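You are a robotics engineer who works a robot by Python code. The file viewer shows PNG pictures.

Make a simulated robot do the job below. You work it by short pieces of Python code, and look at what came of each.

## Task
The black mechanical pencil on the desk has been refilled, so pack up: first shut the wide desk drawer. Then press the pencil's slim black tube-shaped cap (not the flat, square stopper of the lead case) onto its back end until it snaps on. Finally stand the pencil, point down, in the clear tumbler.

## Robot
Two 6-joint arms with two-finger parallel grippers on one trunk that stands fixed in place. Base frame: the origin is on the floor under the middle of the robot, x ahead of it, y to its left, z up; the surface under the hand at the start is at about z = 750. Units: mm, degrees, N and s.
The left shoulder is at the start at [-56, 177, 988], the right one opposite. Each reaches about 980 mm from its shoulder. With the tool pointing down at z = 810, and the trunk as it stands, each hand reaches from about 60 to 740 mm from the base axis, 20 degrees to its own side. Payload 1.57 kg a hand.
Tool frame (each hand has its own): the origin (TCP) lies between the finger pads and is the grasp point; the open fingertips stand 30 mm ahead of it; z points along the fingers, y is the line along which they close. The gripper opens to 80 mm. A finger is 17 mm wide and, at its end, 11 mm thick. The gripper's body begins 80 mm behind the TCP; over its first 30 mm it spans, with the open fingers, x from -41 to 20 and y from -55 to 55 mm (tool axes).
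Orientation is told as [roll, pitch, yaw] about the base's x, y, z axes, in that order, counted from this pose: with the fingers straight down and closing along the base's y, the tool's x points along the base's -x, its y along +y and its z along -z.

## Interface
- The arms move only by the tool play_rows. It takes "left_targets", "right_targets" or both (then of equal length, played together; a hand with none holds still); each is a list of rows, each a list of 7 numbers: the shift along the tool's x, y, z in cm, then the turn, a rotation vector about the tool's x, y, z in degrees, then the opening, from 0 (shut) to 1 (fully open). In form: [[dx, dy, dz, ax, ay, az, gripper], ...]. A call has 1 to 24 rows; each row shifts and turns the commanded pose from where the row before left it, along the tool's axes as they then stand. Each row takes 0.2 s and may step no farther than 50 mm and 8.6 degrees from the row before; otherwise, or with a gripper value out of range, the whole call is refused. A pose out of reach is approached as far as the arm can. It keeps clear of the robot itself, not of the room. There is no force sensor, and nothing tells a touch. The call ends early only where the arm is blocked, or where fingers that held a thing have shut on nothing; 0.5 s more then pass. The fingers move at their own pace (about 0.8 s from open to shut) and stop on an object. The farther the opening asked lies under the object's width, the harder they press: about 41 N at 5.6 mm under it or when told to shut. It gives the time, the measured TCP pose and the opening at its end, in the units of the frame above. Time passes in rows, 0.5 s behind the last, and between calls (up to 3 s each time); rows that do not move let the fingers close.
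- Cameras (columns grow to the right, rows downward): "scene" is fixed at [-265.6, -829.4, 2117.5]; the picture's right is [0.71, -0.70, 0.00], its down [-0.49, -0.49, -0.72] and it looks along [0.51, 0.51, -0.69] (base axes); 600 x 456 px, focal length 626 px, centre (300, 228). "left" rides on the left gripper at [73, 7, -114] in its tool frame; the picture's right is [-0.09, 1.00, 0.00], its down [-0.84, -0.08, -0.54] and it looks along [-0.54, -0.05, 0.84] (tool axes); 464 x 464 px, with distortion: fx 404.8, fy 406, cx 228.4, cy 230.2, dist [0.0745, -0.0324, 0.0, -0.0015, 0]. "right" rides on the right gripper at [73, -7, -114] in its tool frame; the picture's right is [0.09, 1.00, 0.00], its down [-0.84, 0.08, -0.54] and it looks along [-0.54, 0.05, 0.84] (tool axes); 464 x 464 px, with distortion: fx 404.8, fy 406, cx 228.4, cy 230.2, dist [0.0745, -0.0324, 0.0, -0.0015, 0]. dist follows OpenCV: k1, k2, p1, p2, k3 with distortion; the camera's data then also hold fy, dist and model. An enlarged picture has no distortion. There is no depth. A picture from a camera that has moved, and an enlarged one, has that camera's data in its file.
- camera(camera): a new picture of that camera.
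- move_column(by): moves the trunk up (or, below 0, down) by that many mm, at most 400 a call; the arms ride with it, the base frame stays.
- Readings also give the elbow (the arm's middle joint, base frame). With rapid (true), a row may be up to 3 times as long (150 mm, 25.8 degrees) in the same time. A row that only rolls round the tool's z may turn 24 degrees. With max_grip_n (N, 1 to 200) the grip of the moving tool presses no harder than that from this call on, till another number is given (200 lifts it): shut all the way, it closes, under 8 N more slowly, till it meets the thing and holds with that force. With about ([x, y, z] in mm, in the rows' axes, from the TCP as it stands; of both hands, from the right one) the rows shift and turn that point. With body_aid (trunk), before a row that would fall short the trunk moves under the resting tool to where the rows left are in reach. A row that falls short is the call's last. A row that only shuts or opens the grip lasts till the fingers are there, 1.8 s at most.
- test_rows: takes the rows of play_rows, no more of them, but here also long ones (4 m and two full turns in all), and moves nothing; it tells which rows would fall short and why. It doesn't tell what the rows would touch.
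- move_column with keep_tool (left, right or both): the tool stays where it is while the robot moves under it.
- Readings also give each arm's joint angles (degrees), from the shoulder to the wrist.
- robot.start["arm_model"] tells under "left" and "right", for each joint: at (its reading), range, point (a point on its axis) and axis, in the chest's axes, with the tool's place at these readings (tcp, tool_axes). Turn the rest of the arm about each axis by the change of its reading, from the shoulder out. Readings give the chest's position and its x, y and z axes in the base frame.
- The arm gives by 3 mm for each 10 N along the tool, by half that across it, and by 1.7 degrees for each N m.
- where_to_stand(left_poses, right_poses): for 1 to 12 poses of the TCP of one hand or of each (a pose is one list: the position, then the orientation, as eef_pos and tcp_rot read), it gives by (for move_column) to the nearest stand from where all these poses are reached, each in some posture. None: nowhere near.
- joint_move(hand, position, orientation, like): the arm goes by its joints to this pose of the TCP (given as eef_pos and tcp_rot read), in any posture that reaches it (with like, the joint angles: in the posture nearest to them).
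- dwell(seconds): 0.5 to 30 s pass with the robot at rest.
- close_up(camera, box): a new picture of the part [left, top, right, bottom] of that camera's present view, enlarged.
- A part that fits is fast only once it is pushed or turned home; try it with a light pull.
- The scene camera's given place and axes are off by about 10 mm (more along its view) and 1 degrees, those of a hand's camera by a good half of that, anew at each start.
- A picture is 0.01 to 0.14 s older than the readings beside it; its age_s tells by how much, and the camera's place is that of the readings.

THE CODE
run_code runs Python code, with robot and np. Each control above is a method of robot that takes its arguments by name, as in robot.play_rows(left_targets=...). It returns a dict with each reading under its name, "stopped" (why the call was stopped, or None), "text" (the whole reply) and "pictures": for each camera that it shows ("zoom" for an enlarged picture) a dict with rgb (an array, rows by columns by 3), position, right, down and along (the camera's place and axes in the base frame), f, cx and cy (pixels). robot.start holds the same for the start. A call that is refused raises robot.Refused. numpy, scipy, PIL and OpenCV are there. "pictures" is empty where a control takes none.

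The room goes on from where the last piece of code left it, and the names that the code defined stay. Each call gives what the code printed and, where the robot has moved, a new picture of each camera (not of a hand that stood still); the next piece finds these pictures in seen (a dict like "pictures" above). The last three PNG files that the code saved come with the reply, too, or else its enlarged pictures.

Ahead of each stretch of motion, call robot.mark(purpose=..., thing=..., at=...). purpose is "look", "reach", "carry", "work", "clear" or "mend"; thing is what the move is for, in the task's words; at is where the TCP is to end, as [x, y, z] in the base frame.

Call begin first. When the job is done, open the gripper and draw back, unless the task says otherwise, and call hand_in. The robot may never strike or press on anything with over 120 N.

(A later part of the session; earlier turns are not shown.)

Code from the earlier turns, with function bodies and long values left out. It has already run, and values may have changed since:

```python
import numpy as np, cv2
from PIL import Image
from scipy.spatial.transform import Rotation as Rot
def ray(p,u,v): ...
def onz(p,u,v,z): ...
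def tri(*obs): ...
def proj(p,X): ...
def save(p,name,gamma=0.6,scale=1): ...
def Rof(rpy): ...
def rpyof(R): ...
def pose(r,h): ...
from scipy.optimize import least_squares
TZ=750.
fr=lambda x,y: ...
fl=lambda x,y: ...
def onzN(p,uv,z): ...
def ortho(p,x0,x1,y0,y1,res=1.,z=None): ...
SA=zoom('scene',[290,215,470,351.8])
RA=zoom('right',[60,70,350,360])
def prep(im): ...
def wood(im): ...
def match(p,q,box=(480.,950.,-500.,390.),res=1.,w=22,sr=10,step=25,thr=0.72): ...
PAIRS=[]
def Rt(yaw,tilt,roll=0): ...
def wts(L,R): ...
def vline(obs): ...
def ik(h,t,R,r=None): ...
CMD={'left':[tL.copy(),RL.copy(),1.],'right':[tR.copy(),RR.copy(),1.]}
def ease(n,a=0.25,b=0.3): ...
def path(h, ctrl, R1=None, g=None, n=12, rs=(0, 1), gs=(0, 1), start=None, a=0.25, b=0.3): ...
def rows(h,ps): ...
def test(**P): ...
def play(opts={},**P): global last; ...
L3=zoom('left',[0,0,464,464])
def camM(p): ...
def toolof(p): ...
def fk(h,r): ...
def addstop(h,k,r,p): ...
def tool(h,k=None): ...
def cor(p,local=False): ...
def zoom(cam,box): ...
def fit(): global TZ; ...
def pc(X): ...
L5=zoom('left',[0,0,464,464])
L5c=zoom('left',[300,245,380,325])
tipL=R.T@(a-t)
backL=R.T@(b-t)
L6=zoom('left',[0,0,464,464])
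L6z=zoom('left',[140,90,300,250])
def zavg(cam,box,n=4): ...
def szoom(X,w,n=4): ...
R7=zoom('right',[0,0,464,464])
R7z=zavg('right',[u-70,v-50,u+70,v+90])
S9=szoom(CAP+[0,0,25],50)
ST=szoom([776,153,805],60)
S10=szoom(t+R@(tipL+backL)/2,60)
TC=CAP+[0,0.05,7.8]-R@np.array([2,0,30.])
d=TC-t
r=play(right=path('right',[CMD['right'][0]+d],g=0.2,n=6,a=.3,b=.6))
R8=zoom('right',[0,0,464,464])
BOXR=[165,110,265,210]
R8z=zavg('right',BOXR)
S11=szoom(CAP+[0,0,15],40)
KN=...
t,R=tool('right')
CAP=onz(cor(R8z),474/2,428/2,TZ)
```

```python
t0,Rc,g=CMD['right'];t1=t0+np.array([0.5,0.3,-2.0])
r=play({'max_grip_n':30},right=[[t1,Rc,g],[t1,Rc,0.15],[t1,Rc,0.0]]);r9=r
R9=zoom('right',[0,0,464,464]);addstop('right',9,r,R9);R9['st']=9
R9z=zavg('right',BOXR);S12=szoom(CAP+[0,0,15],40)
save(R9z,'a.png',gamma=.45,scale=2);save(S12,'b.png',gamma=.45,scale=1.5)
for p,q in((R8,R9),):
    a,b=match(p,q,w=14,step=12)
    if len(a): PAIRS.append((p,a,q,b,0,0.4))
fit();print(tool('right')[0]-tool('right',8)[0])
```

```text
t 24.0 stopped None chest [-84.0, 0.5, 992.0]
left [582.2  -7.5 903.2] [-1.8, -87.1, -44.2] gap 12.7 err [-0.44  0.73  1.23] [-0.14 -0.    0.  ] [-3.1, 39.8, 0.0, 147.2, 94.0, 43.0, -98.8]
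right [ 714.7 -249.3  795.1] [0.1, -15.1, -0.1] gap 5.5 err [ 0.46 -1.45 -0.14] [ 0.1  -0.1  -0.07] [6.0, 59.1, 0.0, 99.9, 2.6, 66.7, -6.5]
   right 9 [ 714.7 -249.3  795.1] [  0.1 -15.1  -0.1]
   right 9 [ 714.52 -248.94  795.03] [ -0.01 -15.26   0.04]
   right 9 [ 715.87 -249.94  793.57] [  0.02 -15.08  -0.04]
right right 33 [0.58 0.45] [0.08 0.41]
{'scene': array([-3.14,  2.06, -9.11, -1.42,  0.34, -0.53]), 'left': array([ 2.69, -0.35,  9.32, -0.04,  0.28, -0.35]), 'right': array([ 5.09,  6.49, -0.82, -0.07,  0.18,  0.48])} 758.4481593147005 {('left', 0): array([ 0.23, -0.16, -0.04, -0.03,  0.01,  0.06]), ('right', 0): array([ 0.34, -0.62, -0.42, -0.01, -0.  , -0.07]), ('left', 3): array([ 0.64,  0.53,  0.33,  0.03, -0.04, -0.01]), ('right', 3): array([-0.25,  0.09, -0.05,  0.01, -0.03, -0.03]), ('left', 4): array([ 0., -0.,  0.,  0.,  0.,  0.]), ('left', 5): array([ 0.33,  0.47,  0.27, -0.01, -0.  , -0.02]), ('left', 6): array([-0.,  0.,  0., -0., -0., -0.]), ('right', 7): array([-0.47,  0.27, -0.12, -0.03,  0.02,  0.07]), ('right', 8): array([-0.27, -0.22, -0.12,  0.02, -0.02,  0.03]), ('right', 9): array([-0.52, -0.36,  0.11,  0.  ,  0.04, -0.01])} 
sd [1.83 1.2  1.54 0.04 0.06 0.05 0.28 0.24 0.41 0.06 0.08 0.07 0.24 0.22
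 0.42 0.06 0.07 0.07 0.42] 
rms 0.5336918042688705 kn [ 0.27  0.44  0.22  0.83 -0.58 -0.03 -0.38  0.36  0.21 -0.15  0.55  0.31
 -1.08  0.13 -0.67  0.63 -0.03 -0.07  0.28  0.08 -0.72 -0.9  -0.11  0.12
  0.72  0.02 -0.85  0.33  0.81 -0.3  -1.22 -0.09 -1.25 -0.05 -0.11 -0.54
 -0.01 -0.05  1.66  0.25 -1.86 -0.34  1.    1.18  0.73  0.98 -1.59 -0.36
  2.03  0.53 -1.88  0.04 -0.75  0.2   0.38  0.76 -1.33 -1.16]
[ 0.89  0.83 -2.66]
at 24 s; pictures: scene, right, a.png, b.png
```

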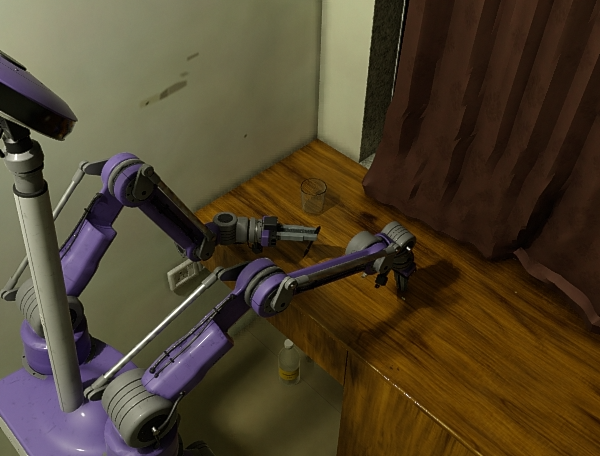

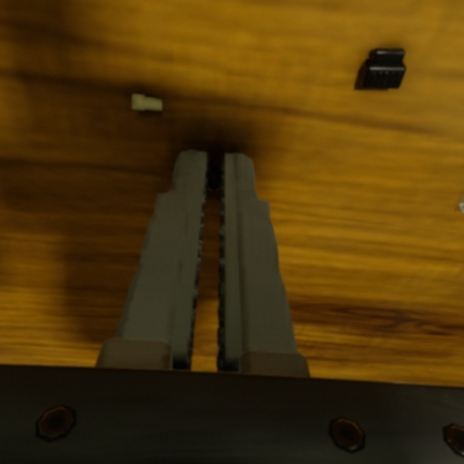

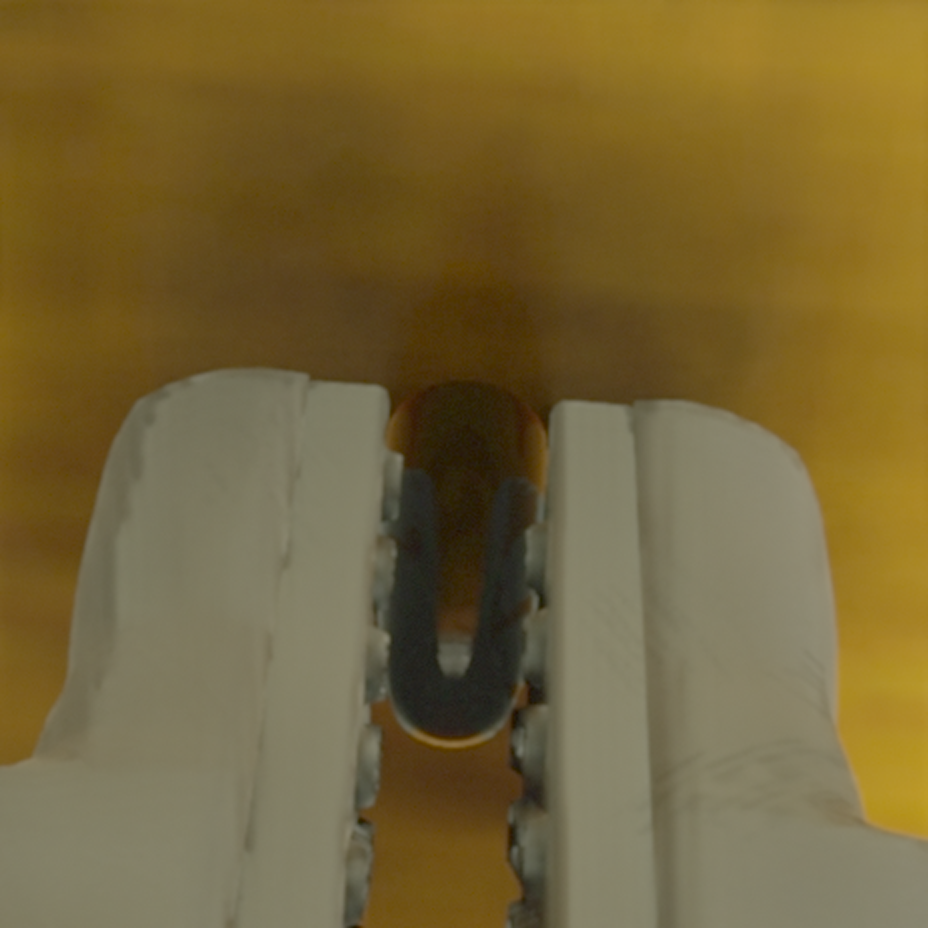

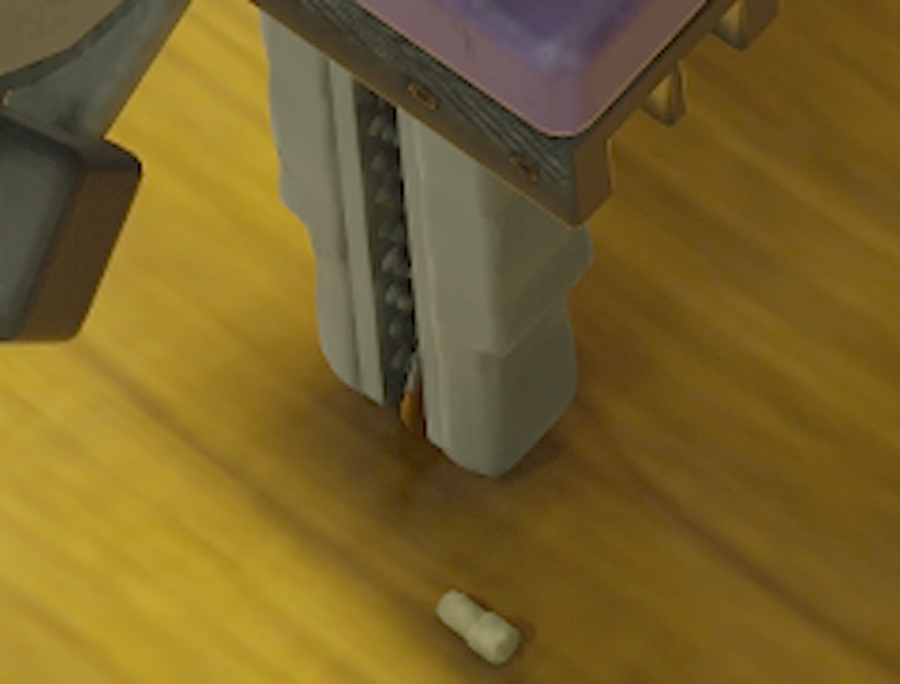

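```python
t,R=tool('right');CAP=onz(cor(R9z),467/2,448/2,TZ)
capR=R.T@(CAP-t);axR=R.T@np.array([0,0,1.]);print('cap in tool',capR,axR,2*proj(cor(R9z),CAP+[0,0,15.2]))
t,R=tool('left')
B,e=tri((cor(S10),572/1.5,102/1.5),(cor(L6z),509/2,882/2));print('stub',B,e,R.T@(B-t))
L6r=zavg('left',[160,0,250,90]);save(L6r,'a.png',scale=1.5)
RG,e=tri((cor(S10),397/1.5,429/1.5),(cor(L6),202,12));print('ring',RG,e,np.linalg.norm(B-RG),(B-RG)/np.linalg.norm(B-RG))
b0=R@(backL-tipL);b0/=np.linalg.norm(b0);print(b0)
o,d=ray(cor(S10),323/1.5,577/1.5);X=B-137.3*b0;TIP=o+d*((X-o)@d);bax=(B-TIP)/np.linalg.norm(B-TIP);print(TIP,bax,np.linalg.norm(B-TIP),R.T@bax)
def align(a,b):
    v=np.cross(a,b);return Rot.from_rotvec(v/np.linalg.norm(v)*np.arctan2(np.linalg.norm(v),a@b)).as_matrix()
RM=align(np.array([0,0,1.]),bax)@CMD['right'][1];print(rpyof(RM))
offR=np.mean([tool('right',9)[0]-CMD['right'][0],[0.3,-2.1,-0.6]],0);print(offR)
TM=B+10*bax-RM@capR;t0=CMD['right'][0]
PR=path('right',[t0+[0,0,170],TM-offR+90*bax,TM-offR],RM,n=17,rs=(.12,.85),b=.45)
print(np.array([np.r_[p[0]+p[1]@capR-B,ik('right',p[0],p[1])[-1]] for p in PR]))
test(right=PR+[[TM-offR-10*bax,RM,0],[TM-offR-20*bax,RM,0],[TM-offR-26*bax,RM,0],[TM-offR-32*bax,RM,0]])
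```

```text
cap in tool [ 3.13  0.06 36.68] [-0.26  0.   -0.97] [453.74 677.79]
stub [608.49 -33.4  929.53] [0.008575398229102143, 0.008575398229208732] [-29.1    1.06  34.91]
ring [588.14 -11.89 843.12] [0.7505716525021716, 0.7505716525022735] 91.34423374152267 [ 0.22 -0.24  0.95]
[ 0.22 -0.24  0.95]
[579.49  -1.92 799.66] [ 0.21 -0.23  0.95] 136.74926732558043 [-0.97 -0.01  0.26]
[13.32 -2.35 -2.03]
[ 0.28 -2.   -0.58]
[[ 112.2  -214.32 -165.24  618.  ]
 [ 111.82 -213.48 -150.12  618.  ]
 [ 110.39 -210.32 -127.42  619.  ]
 [ 106.5  -202.66 -100.89  624.  ]
 [ 100.9  -191.35  -74.41  629.  ]
 [  93.87 -176.98  -49.6   634.  ]
 [  85.53 -159.9   -26.79  637.  ]
 [  76.02 -140.43   -6.28  639.  ]
 [  65.43 -118.87   11.58  640.  ]
 [  53.83  -95.47   26.3   640.  ]
 [  41.56  -71.12   36.77  637.  ]
 [  29.28  -47.38   41.65  633.  ]
 [  18.26  -26.73   39.69  626.  ]
 [   9.91  -12.02   31.29  616.  ]
 [   4.85   -4.15   20.7   608.  ]
 [   2.5    -1.05   12.87  603.  ]
 [   1.84   -0.3    10.08  602.  ]]
right max step 28.93709138149507 1.9711118229677862
 min [ -6.  37.  75.   2.  67.  -6. 586.] max [  8.  58. 100.  12.  78.   8. 640.] end [  8.  37.  92.  12.  77.   8. 586.]
every row is in reach
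at 24 s; pictures: scene, a.png
```

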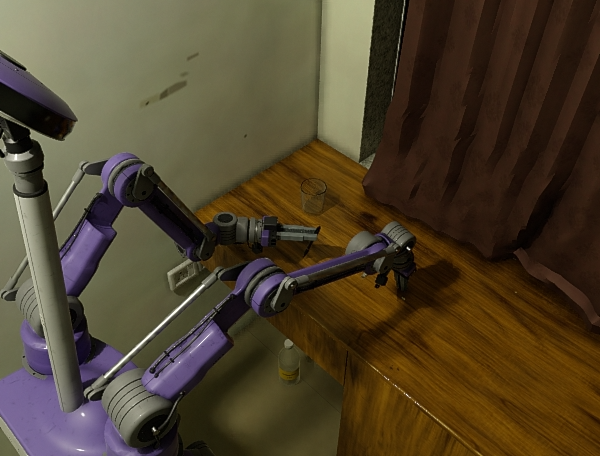

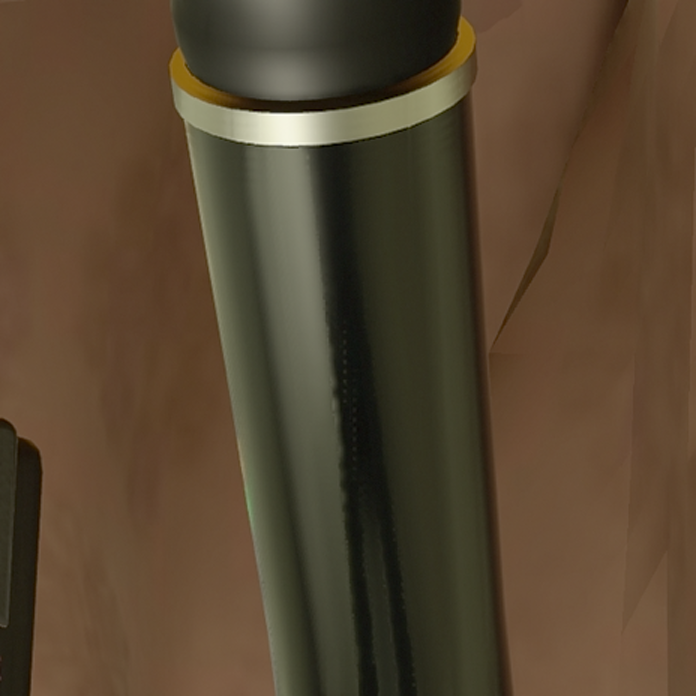

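```python
robot.mark(purpose='carry',thing='slim black tube-shaped cap',at=[float(v) for v in TM.round()])
r=play(right=PR)
STOP=9;BOXL=[188,205,268,285]
def look(r,hands=('right',)):
    global STOP,Rz,Lz,Sz
    STOP+=1
    for h in hands:
        p=zoom(h,[0,0,464,464]);addstop(h,STOP,r,p);p['st']=STOP;FULL[h,STOP]=p
    Rz=zavg('right',[170,100,260,190],6);Lz=zavg('left',BOXL,6);Sz=szoom(B,40)
    SHOT[STOP]=(Rz,Lz,Sz)
    save(Rz,'a.png',gamma=.45,scale=2);save(Lz,'b.png',gamma=.45,scale=2);save(Sz,'c.png',gamma=.45,scale=1.5)
FULL={};SHOT={}
look(r)
t,R=tool('right');C=t+R@capR
for p,k in((Rz,2),(Lz,2),(Sz,1.5)):print(k*proj(cor(p),B),k*proj(cor(p),C))
```

```text
t 27.7 stopped None chest [-84.1, 0.5, 992.0]
left [582.1  -7.6 903.2] [-1.7, -86.9, -44.4] gap 12.7 err [-0.54  0.63  1.23] [ 0.01  0.13 -0.1 ] [-3.1, 39.8, 0.0, 147.2, 94.0, 43.0, -98.8]
right [613.  -45.1 973.6] [13.3, -2.1, -2.3] gap 5.5 err [ 1.32 -2.83 -1.79] [-0.01  0.25 -0.27] [-7.5, 38.3, 0.0, 85.7, 11.9, 77.7, 7.3]
   right 10 [613.  -45.1 973.6] [13.3 -2.1 -2.3]
   right 10 [613.27 -44.28 975.02] [13.27 -2.19 -2.25]
   right 10 [614.49 -43.98 973.09] [13.25 -2.06 -2.29]
[486.98 422.67] [467.32 599.14]
[461.85 437.06] [503.65 567.62]
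[450.73 341.93] [489.45 286.71]
at 28 s; pictures: scene, right, a.png, b.png, c.png
```

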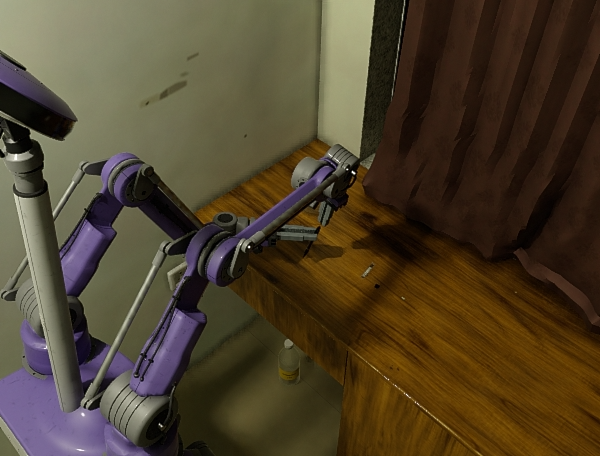

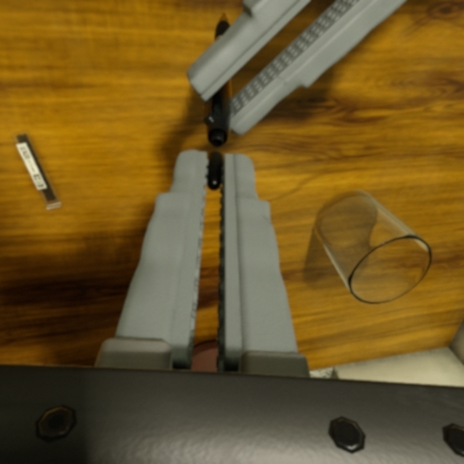

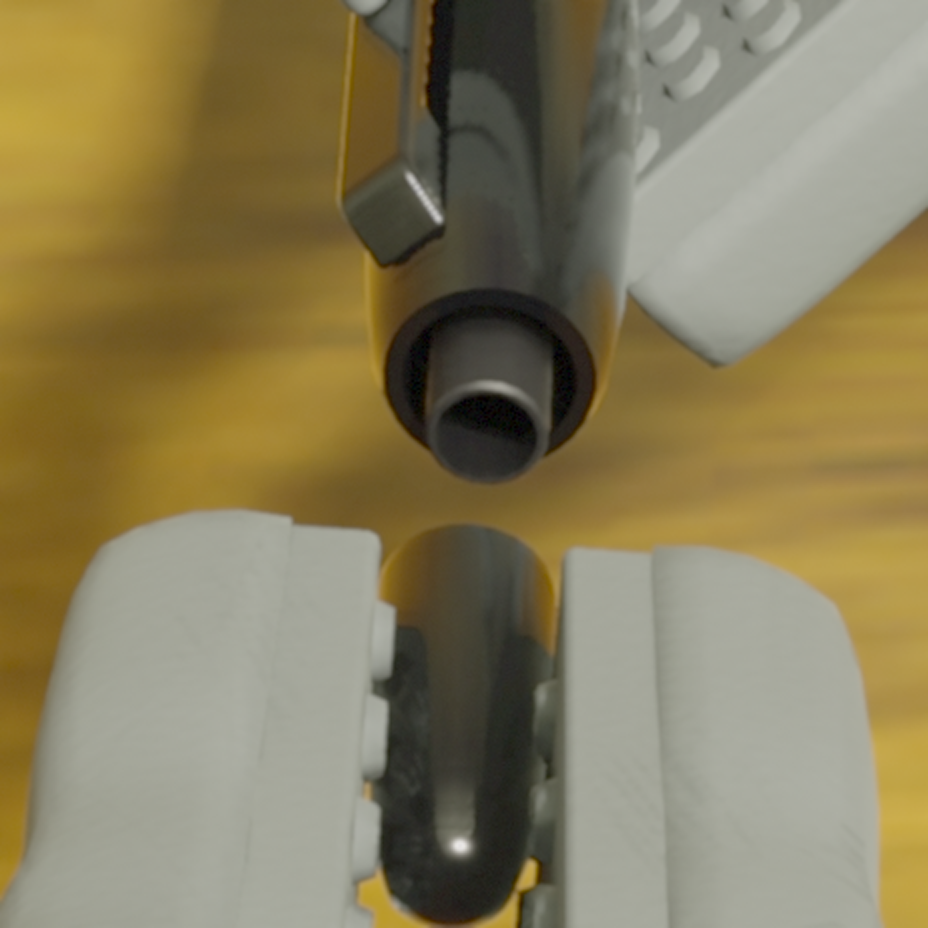

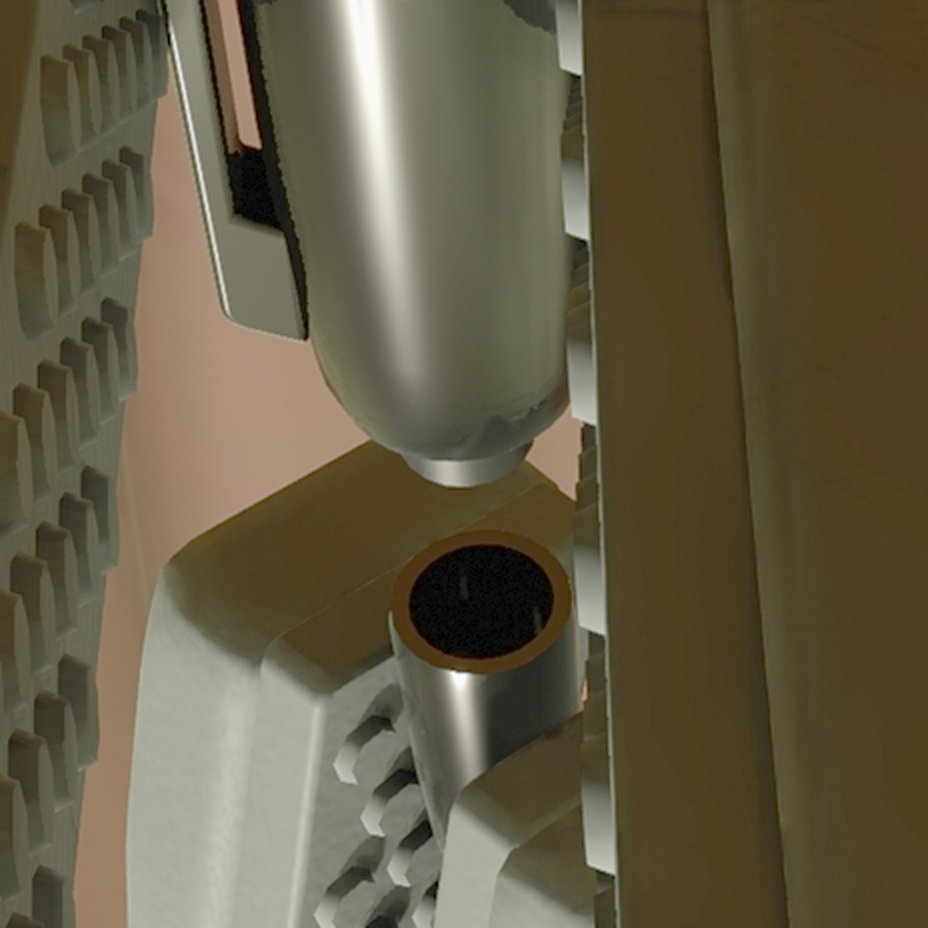

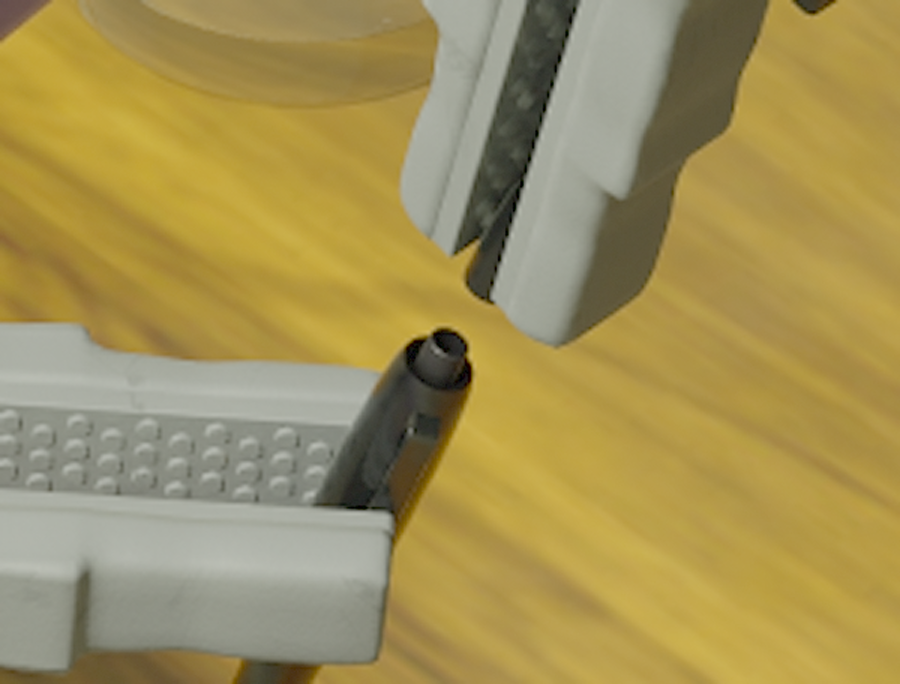

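```python
from scipy.ndimage import map_coordinates,gaussian_filter
def circ(p,X,n,r,N=180):
    q=cor(p);a=np.cross(n,q['position']-X);a/=np.linalg.norm(a);b=np.cross(n,a);th=np.linspace(0,2*np.pi,N,endpoint=False)
    return np.array([proj(q,X+r*(np.cos(k)*a+np.sin(k)*b)) for k in th])-proj(q,X)
def rim(p,X,n,r,uv,arcs,k=2,sr=3,freescale=False):
    # arcs in picture angles (deg, 0=right, 90=down)
    E=circ(p,X,n,r);ang=np.degrees(np.arctan2(E[:,1],E[:,0]))%360
    T=np.roll(E,-1,0)-np.roll(E,1,0);N=np.stack([T[:,1],-T[:,0]],1);N/=np.linalg.norm(N,axis=1)[:,None];N*=np.sign((N*E).sum(1))[:,None]
    m=np.any([(ang>=a)&(ang<=b) for a,b in arcs],0);E0=E;E,N=E[m],N[m]
    im=gaussian_filter((p['rgb']/255.)**.7,(.7,.7,0));c=np.array(uv,float)/k;sc=1.
    for it in range(4):
        ss=np.arange(-sr,sr+.01,.1);P=c+sc*E[:,None]+ss[None,:,None]*N[:,None]
        V=np.stack([map_coordinates(im[...,j],[P[...,1]-.5,P[...,0]-.5],order=3) for j in range(3)],-1)
        g=np.linalg.norm(np.gradient(V,axis=1),axis=-1);d=ss[g.argmax(1)]
        A=np.c_[N,(N*E).sum(1)] if freescale else N
        o=least_squares(lambda x:A@x-d,np.zeros(A.shape[1]),loss='cauchy',f_scale=.4);c=c+o.x[:2]
        if freescale: sc+=o.x[2]
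    p.setdefault('draw',[]).append(c+sc*E0)
    print('rim',p['cam'],c*k,'r',round(r*sc,2),'mad',np.median(abs(o.fun)).round(2));return c
def show(p,name,k=2):
    im=cv2.resize((255*(p['rgb']/255.)**.45).astype(np.uint8),None,fx=k,fy=k,interpolation=cv2.INTER_CUBIC)
    for E in p.get('draw',[]):
        for u,v in E[::4]*k: cv2.circle(im,(int(u),int(v)),1,(0,255,0),-1)
    Image.fromarray(im).save(name)
Rz['draw']=[];Lz['draw']=[]
sR=rim(Rz,B,bax,2.72,(488,432),[(0,180),(340,360)],freescale=True)
sR2=rim(Rz,B,bax,2.2,(488,433),[(0,360)],freescale=True,sr=2)
bR=rim(Rz,B-4*bax,bax,4.6,(491,378),[(0,40),(140,360)],freescale=True,sr=2)
cL=rim(Lz,C,bax,2.85,(481.5,601),[(0,360)],freescale=True)
cL2=rim(Lz,C,bax,3.55,(481.5,601),[(0,360)],freescale=True)
cR=rim(Rz,C,bax,3.55,(467,594),[(205,345)])
sL=rim(Lz,B,bax,2.72,(461,433),[(10,155)])
show(Rz,'a.png');show(Lz,'b.png')
B1,e1=tri((cor(Rz),*sR),(cor(Lz),*sL));C1,e2=tri((cor(Rz),*cR),(cor(Lz),*cL));D=C1-B1
print(B1,e1,C1,e2,'along',D@bax,'lateral',D-(D@bax)*bax)
print('barrel mouth pred',[2*(proj(cor(Rz),B-k*bax)-proj(cor(Rz),B)+sR) for k in(3,3.5,4)])
Rt_=zavg('right',[150,0,310,160]);save(Rt_,'c.png',scale=2,gamma=.5);print(2*proj(cor(Rt_),TIP),2*proj(cor(Rt_),B))
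```

```text
rim right [486.68 431.32] r 2.59 mad 0.3
rim right [489.98 438.41] r 2.25 mad 0.6
rim right [489.78 379.73] r 4.42 mad 0.1
rim left [481.21 601.4 ] r 2.78 mad 0.1
rim left [481.54 601.37] r 3.5 mad 0.2
rim right [465.66 597.83] r 3.55 mad 0.1
rim left [465.05 428.23] r 2.72 mad 0.4
[608.85 -33.46 929.4 ] [0.10451871540001667, 0.10451871539992913] [611.33 -36.37 939.51] [0.08626780170919016, 0.08626780170917427] along 10.79278168966672 lateral [ 0.19 -0.43 -0.15]
barrel mouth pred [array([489.07, 388.35]), array([489.46, 381.29]), array([489.85, 374.25])]
[429.75  81.49] [389.43 807.49]
at 28 s; pictures: a.png, b.png, c.png
```

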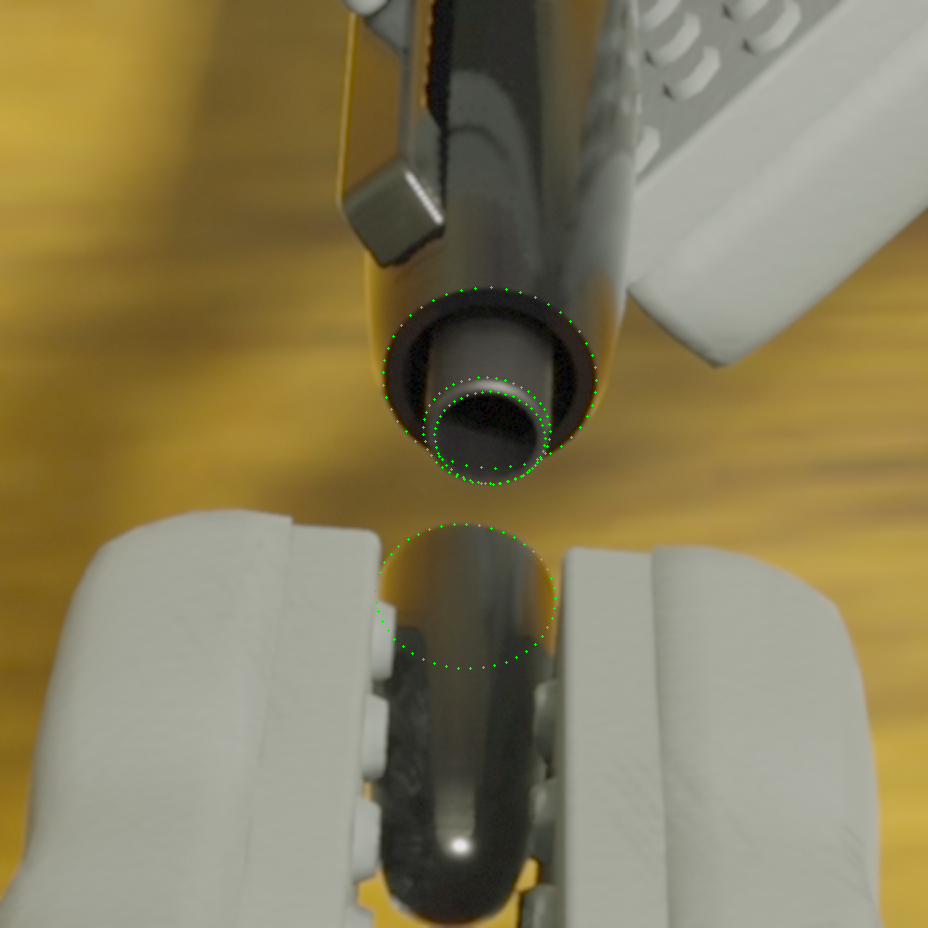

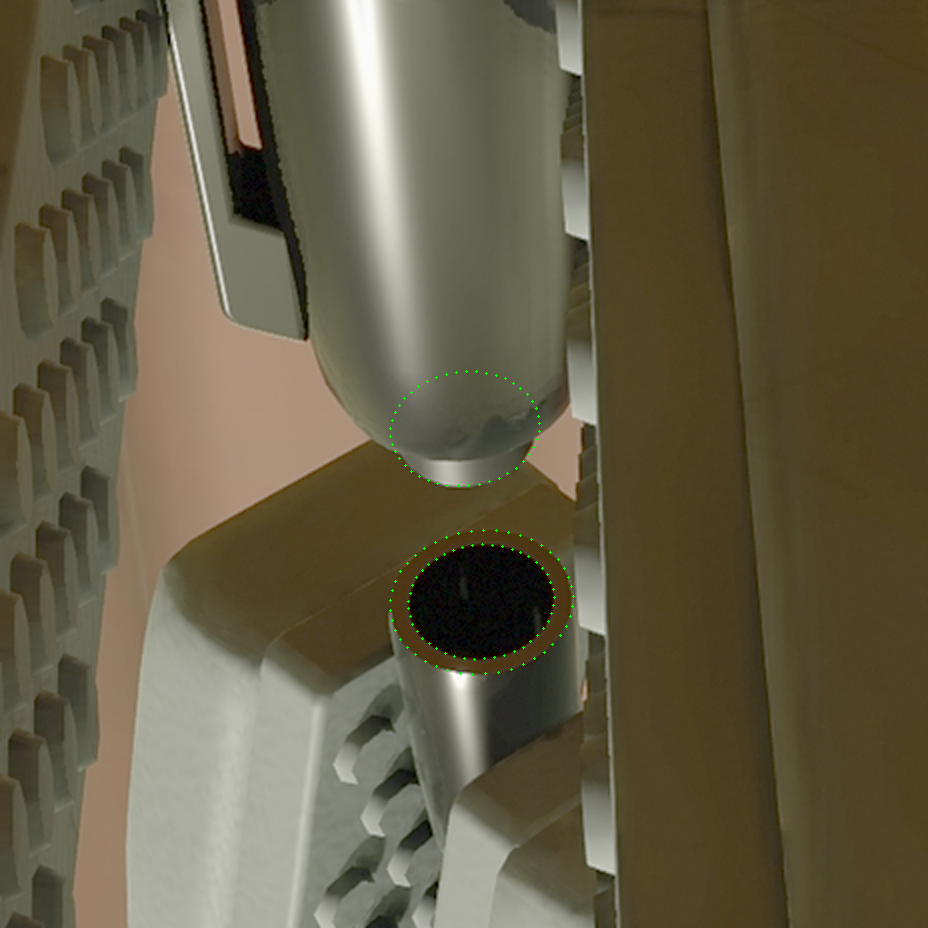

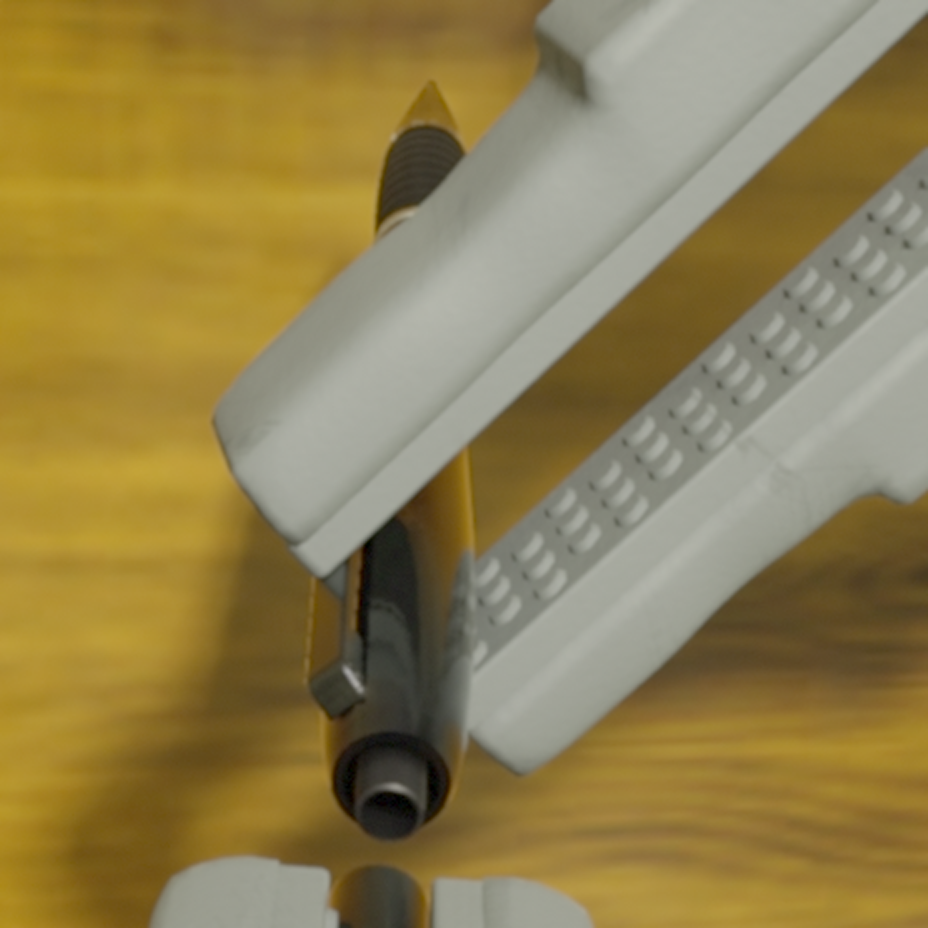

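```python
RT=zavg('right',[305,180,440,315])
cR=rim(Rz,C,bax,3.5,(467,594),[(205,345)]);sL=rim(Lz,B,bax,2.6,(461,433),[(10,155)])
B1,e1=tri((cor(Rz),*sR),(cor(Lz),*sL));C1,e2=tri((cor(Rz),*cR),(cor(Lz),*cL));D=C1-B1;print(D@bax,D-(D@bax)*bax)
B=B1
t0,Rc,g=CMD['right'];t1=t0-D+2.5*bax
r=play(right=path('right',[t1],n=4,a=.4,b=.6));look(r)
def meas(gap,sr=3):
    Rz['draw']=[];Lz['draw']=[];C=B+gap*bax
    g1=cR+proj(cor(Rz),B-3.6*bax)-proj(cor(Rz),C);g2=sL+proj(cor(Lz),C)-proj(cor(Lz),B)
    print('ideal barrel mouth in R',2*g1,'ideal cap in L',2*g2)
    return 2*g1,2*g2
meas(2.5)
```

```text
rim right [466.11 596.72] r 3.5 mad 0.1
rim left [465.71 430.99] r 2.6 mad 0.25
10.669208129437488 [ 0.21 -0.43 -0.15]
t 28.9 stopped None chest [-84.1, 0.5, 992.0]
left [582.2  -7.5 903.2] [-1.8, -87.0, -44.2] gap 12.7 err [-0.44  0.73  1.23] [-0.07  0.07  0.  ] [-3.1, 39.8, 0.0, 147.2, 94.0, 43.0, -98.8]
right [610.4 -42.1 966.6] [13.3, -2.1, -2.2] gap 5.5 err [ 0.65 -2.14 -1.18] [-0.01  0.25 -0.17] [-7.8, 37.9, 0.0, 87.4, 11.9, 77.6, 7.5]
   right 11 [610.4 -42.1 966.6] [13.3 -2.1 -2.2]
   right 11 [610.09 -40.88 967.19] [13.24 -2.11 -2.23]
   right 11 [611.74 -40.66 965.58] [13.31 -2.11 -2.21]
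ideal barrel mouth in R [472.25 502.45] ideal cap in L [470.52 474.68]
at 29 s; pictures: scene, right, a.png, b.png, c.png
```

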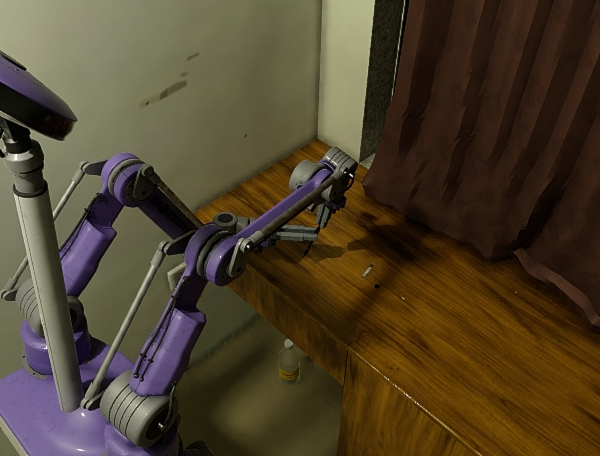

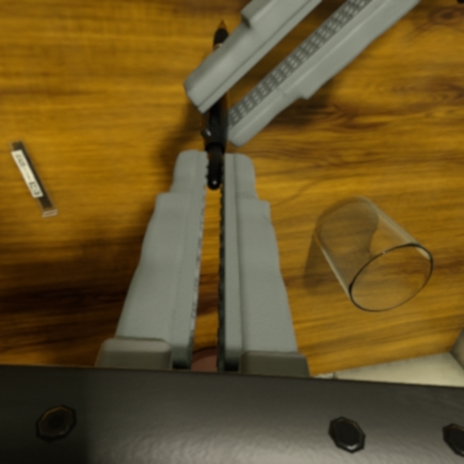

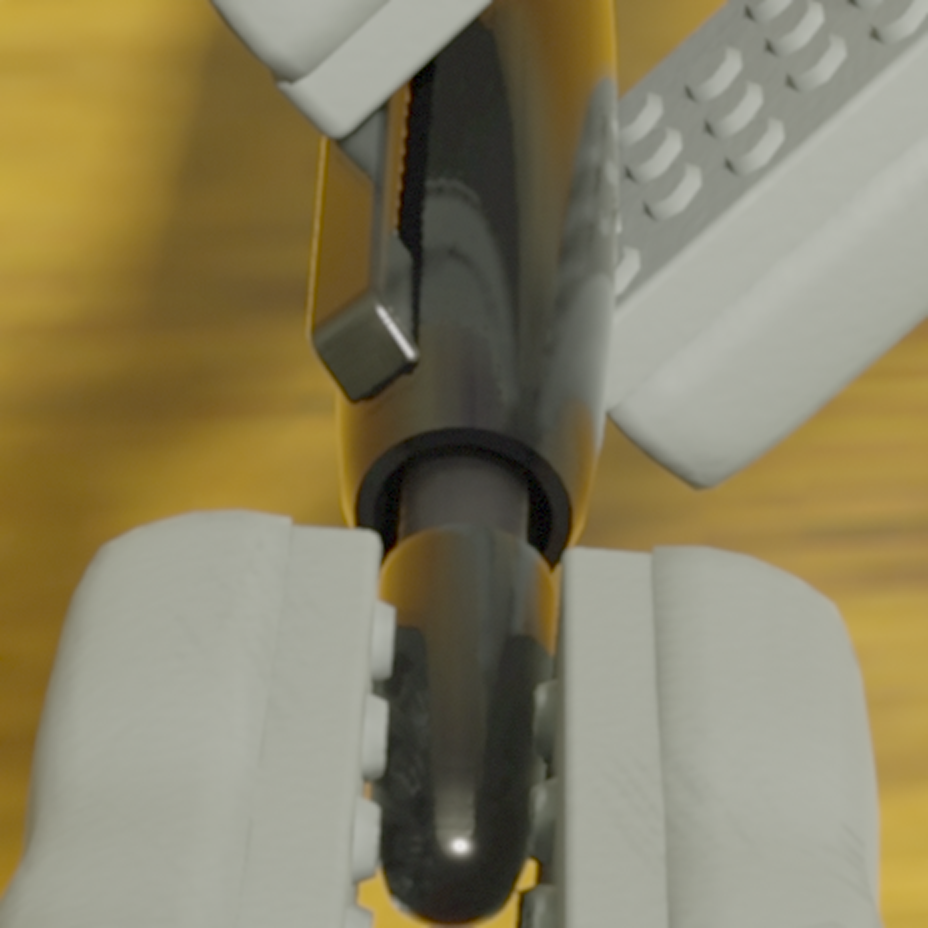

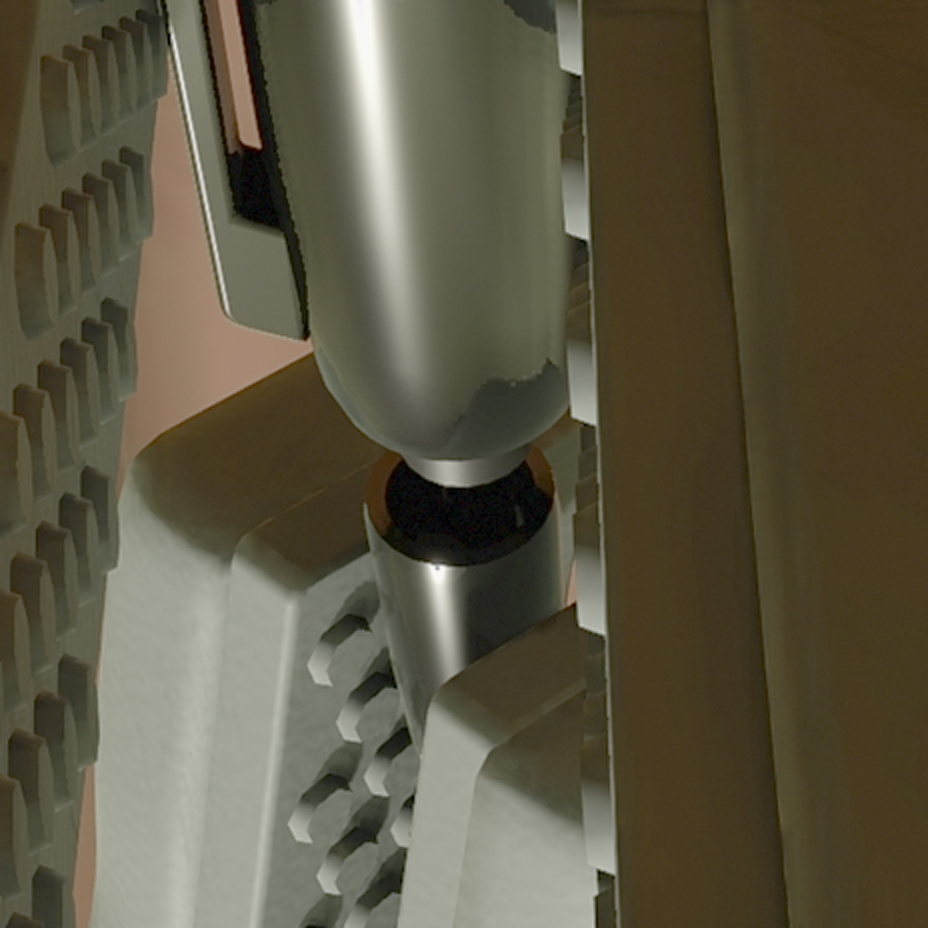

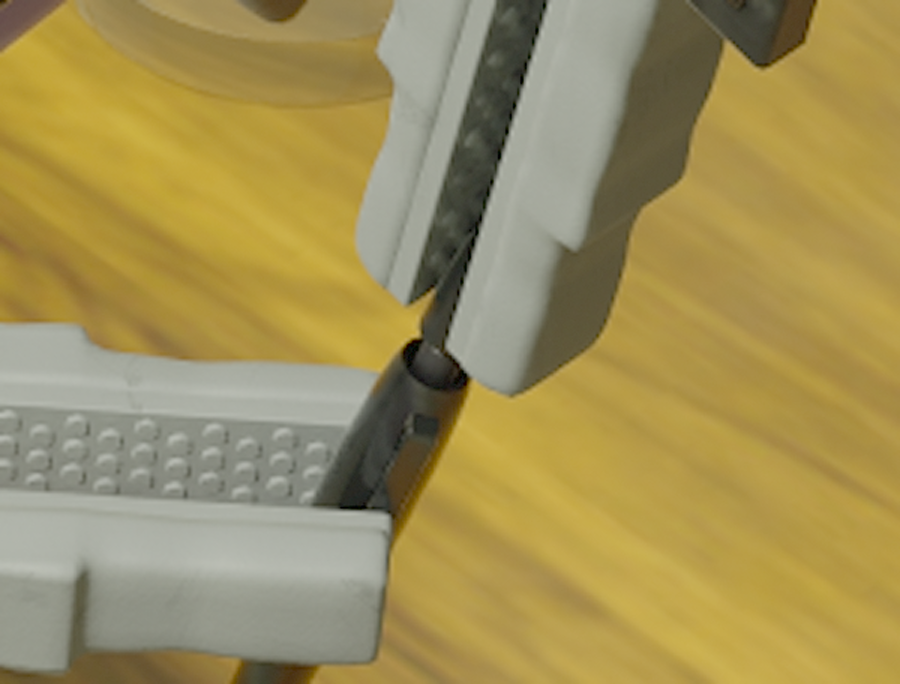

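```python
def jac(p,X):
    q=cor(p);return np.stack([(proj(q,X+e*.5)-proj(q,X-e*.5)) for e in np.eye(3)],1)
def offset(uvR,uvL,arcL=[(0,200),(325,360)]):
    Rz['draw']=[];Lz['draw']=[]
    b_=rim(Rz,B-3.6*bax,bax,4.42,uvR,[(0,15),(185,360)],sr=2);c_=rim(Lz,B+2*bax,bax,3.5,uvL,arcL,sr=2)
    s_=b_+proj(cor(Rz),B)-proj(cor(Rz),B-3.6*bax)
    A=np.vstack([jac(Rz,B),jac(Lz,B)]);y=np.r_[cR-s_,c_-sL];D=np.linalg.lstsq(A,y,rcond=None)[0]
    print('along',D@bax,'lateral',D-(D@bax)*bax,'res px',A@D-y);show(Rz,'a.png');show(Lz,'b.png');return D
D=offset((463,519),(460,493))
```

```text
rim right [463.58 518.48] r 4.42 mad 0.1
rim left [460.03 492.72] r 3.5 mad 0.19
along 2.5324509424821944 lateral [-0.8   0.26  0.24] res px [-0.12 -0.09  0.13  0.05]
at 29 s; pictures: a.png, b.png
```

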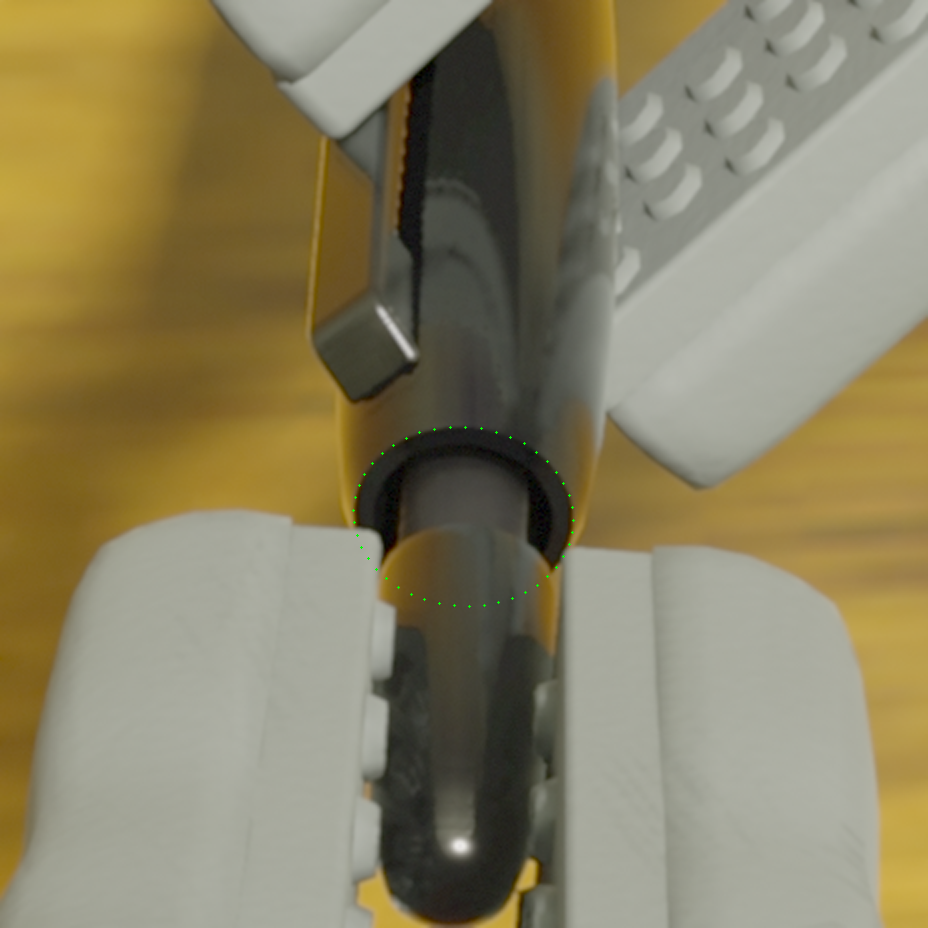

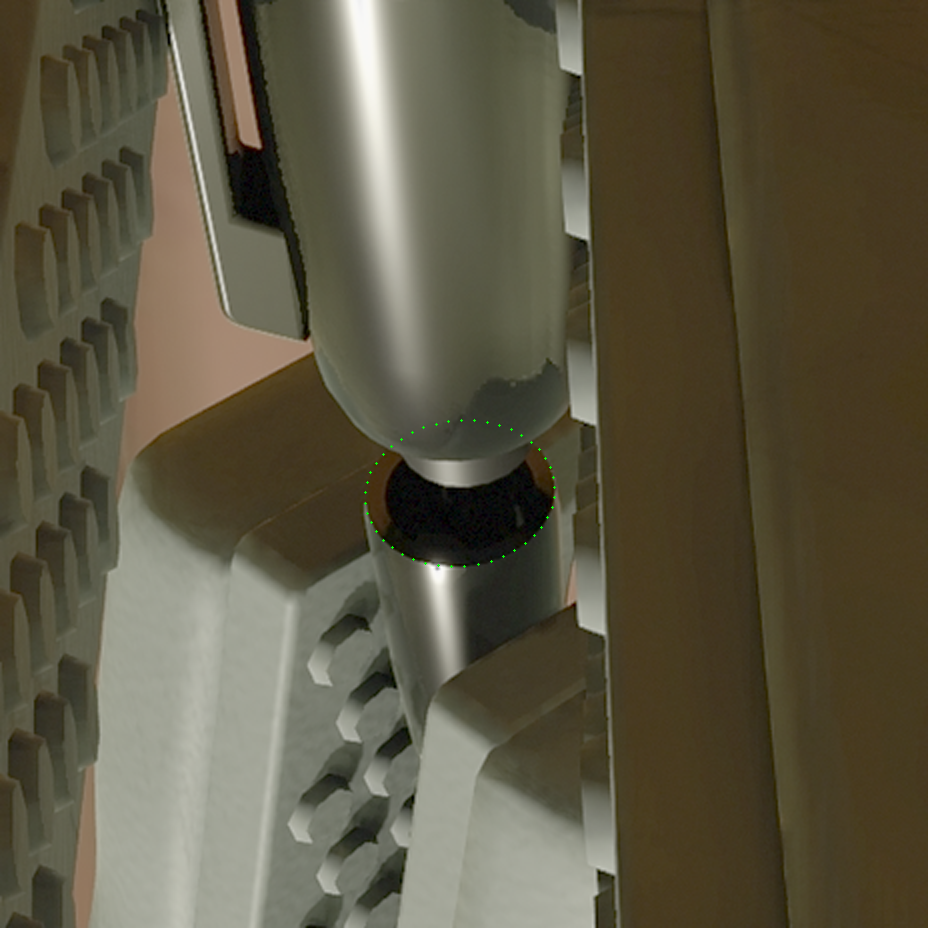

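```python
t0,Rc,g=CMD['right'];lat=D-(D@bax)*bax;t1=t0-0.85*lat-1.5*bax
robot.mark(purpose='work',thing='slim black tube-shaped cap',at=[float(v) for v in (TM-18*bax).round()])
r=play(right=path('right',[t1],n=2,a=.4,b=.6));look(r)
D=offset(*meas(1.0))
```

```text
t 29.5 stopped None chest [-84.0, 0.5, 992.0]
left [582.2  -7.5 903.1] [-1.6, -86.8, -44.1] gap 12.7 err [-0.44  0.73  1.13] [0.08 0.2  0.3 ] [-3.1, 39.8, 0.0, 147.2, 94.0, 43.0, -98.8]
right [609.5 -42.2 965.5] [13.3, -2.1, -2.2] gap 5.5 err [-0.61 -2.37 -0.65] [-0.01  0.25 -0.17] [-7.8, 37.9, 0.0, 87.6, 11.9, 77.7, 7.5]
   right 12 [609.5 -42.2 965.5] [13.3 -2.1 -2.2]
   right 12 [610.22 -39.92 965.46] [13.31 -2.05 -2.27]
   right 12 [611.35 -40.68 964.39] [13.3  -2.01 -2.19]
ideal barrel mouth in R [470.7  525.31] ideal cap in L [467.65 448.58]
rim right [473.6  527.73] r 4.42 mad 0.1
rim left [464.75 452.12] r 3.5 mad 1.24
along 1.0965163739067394 lateral [-0.14 -0.08  0.01] res px [ 0.55  0.39 -0.58 -0.25]
at 30 s; pictures: scene, c.png, a.png, b.png
```

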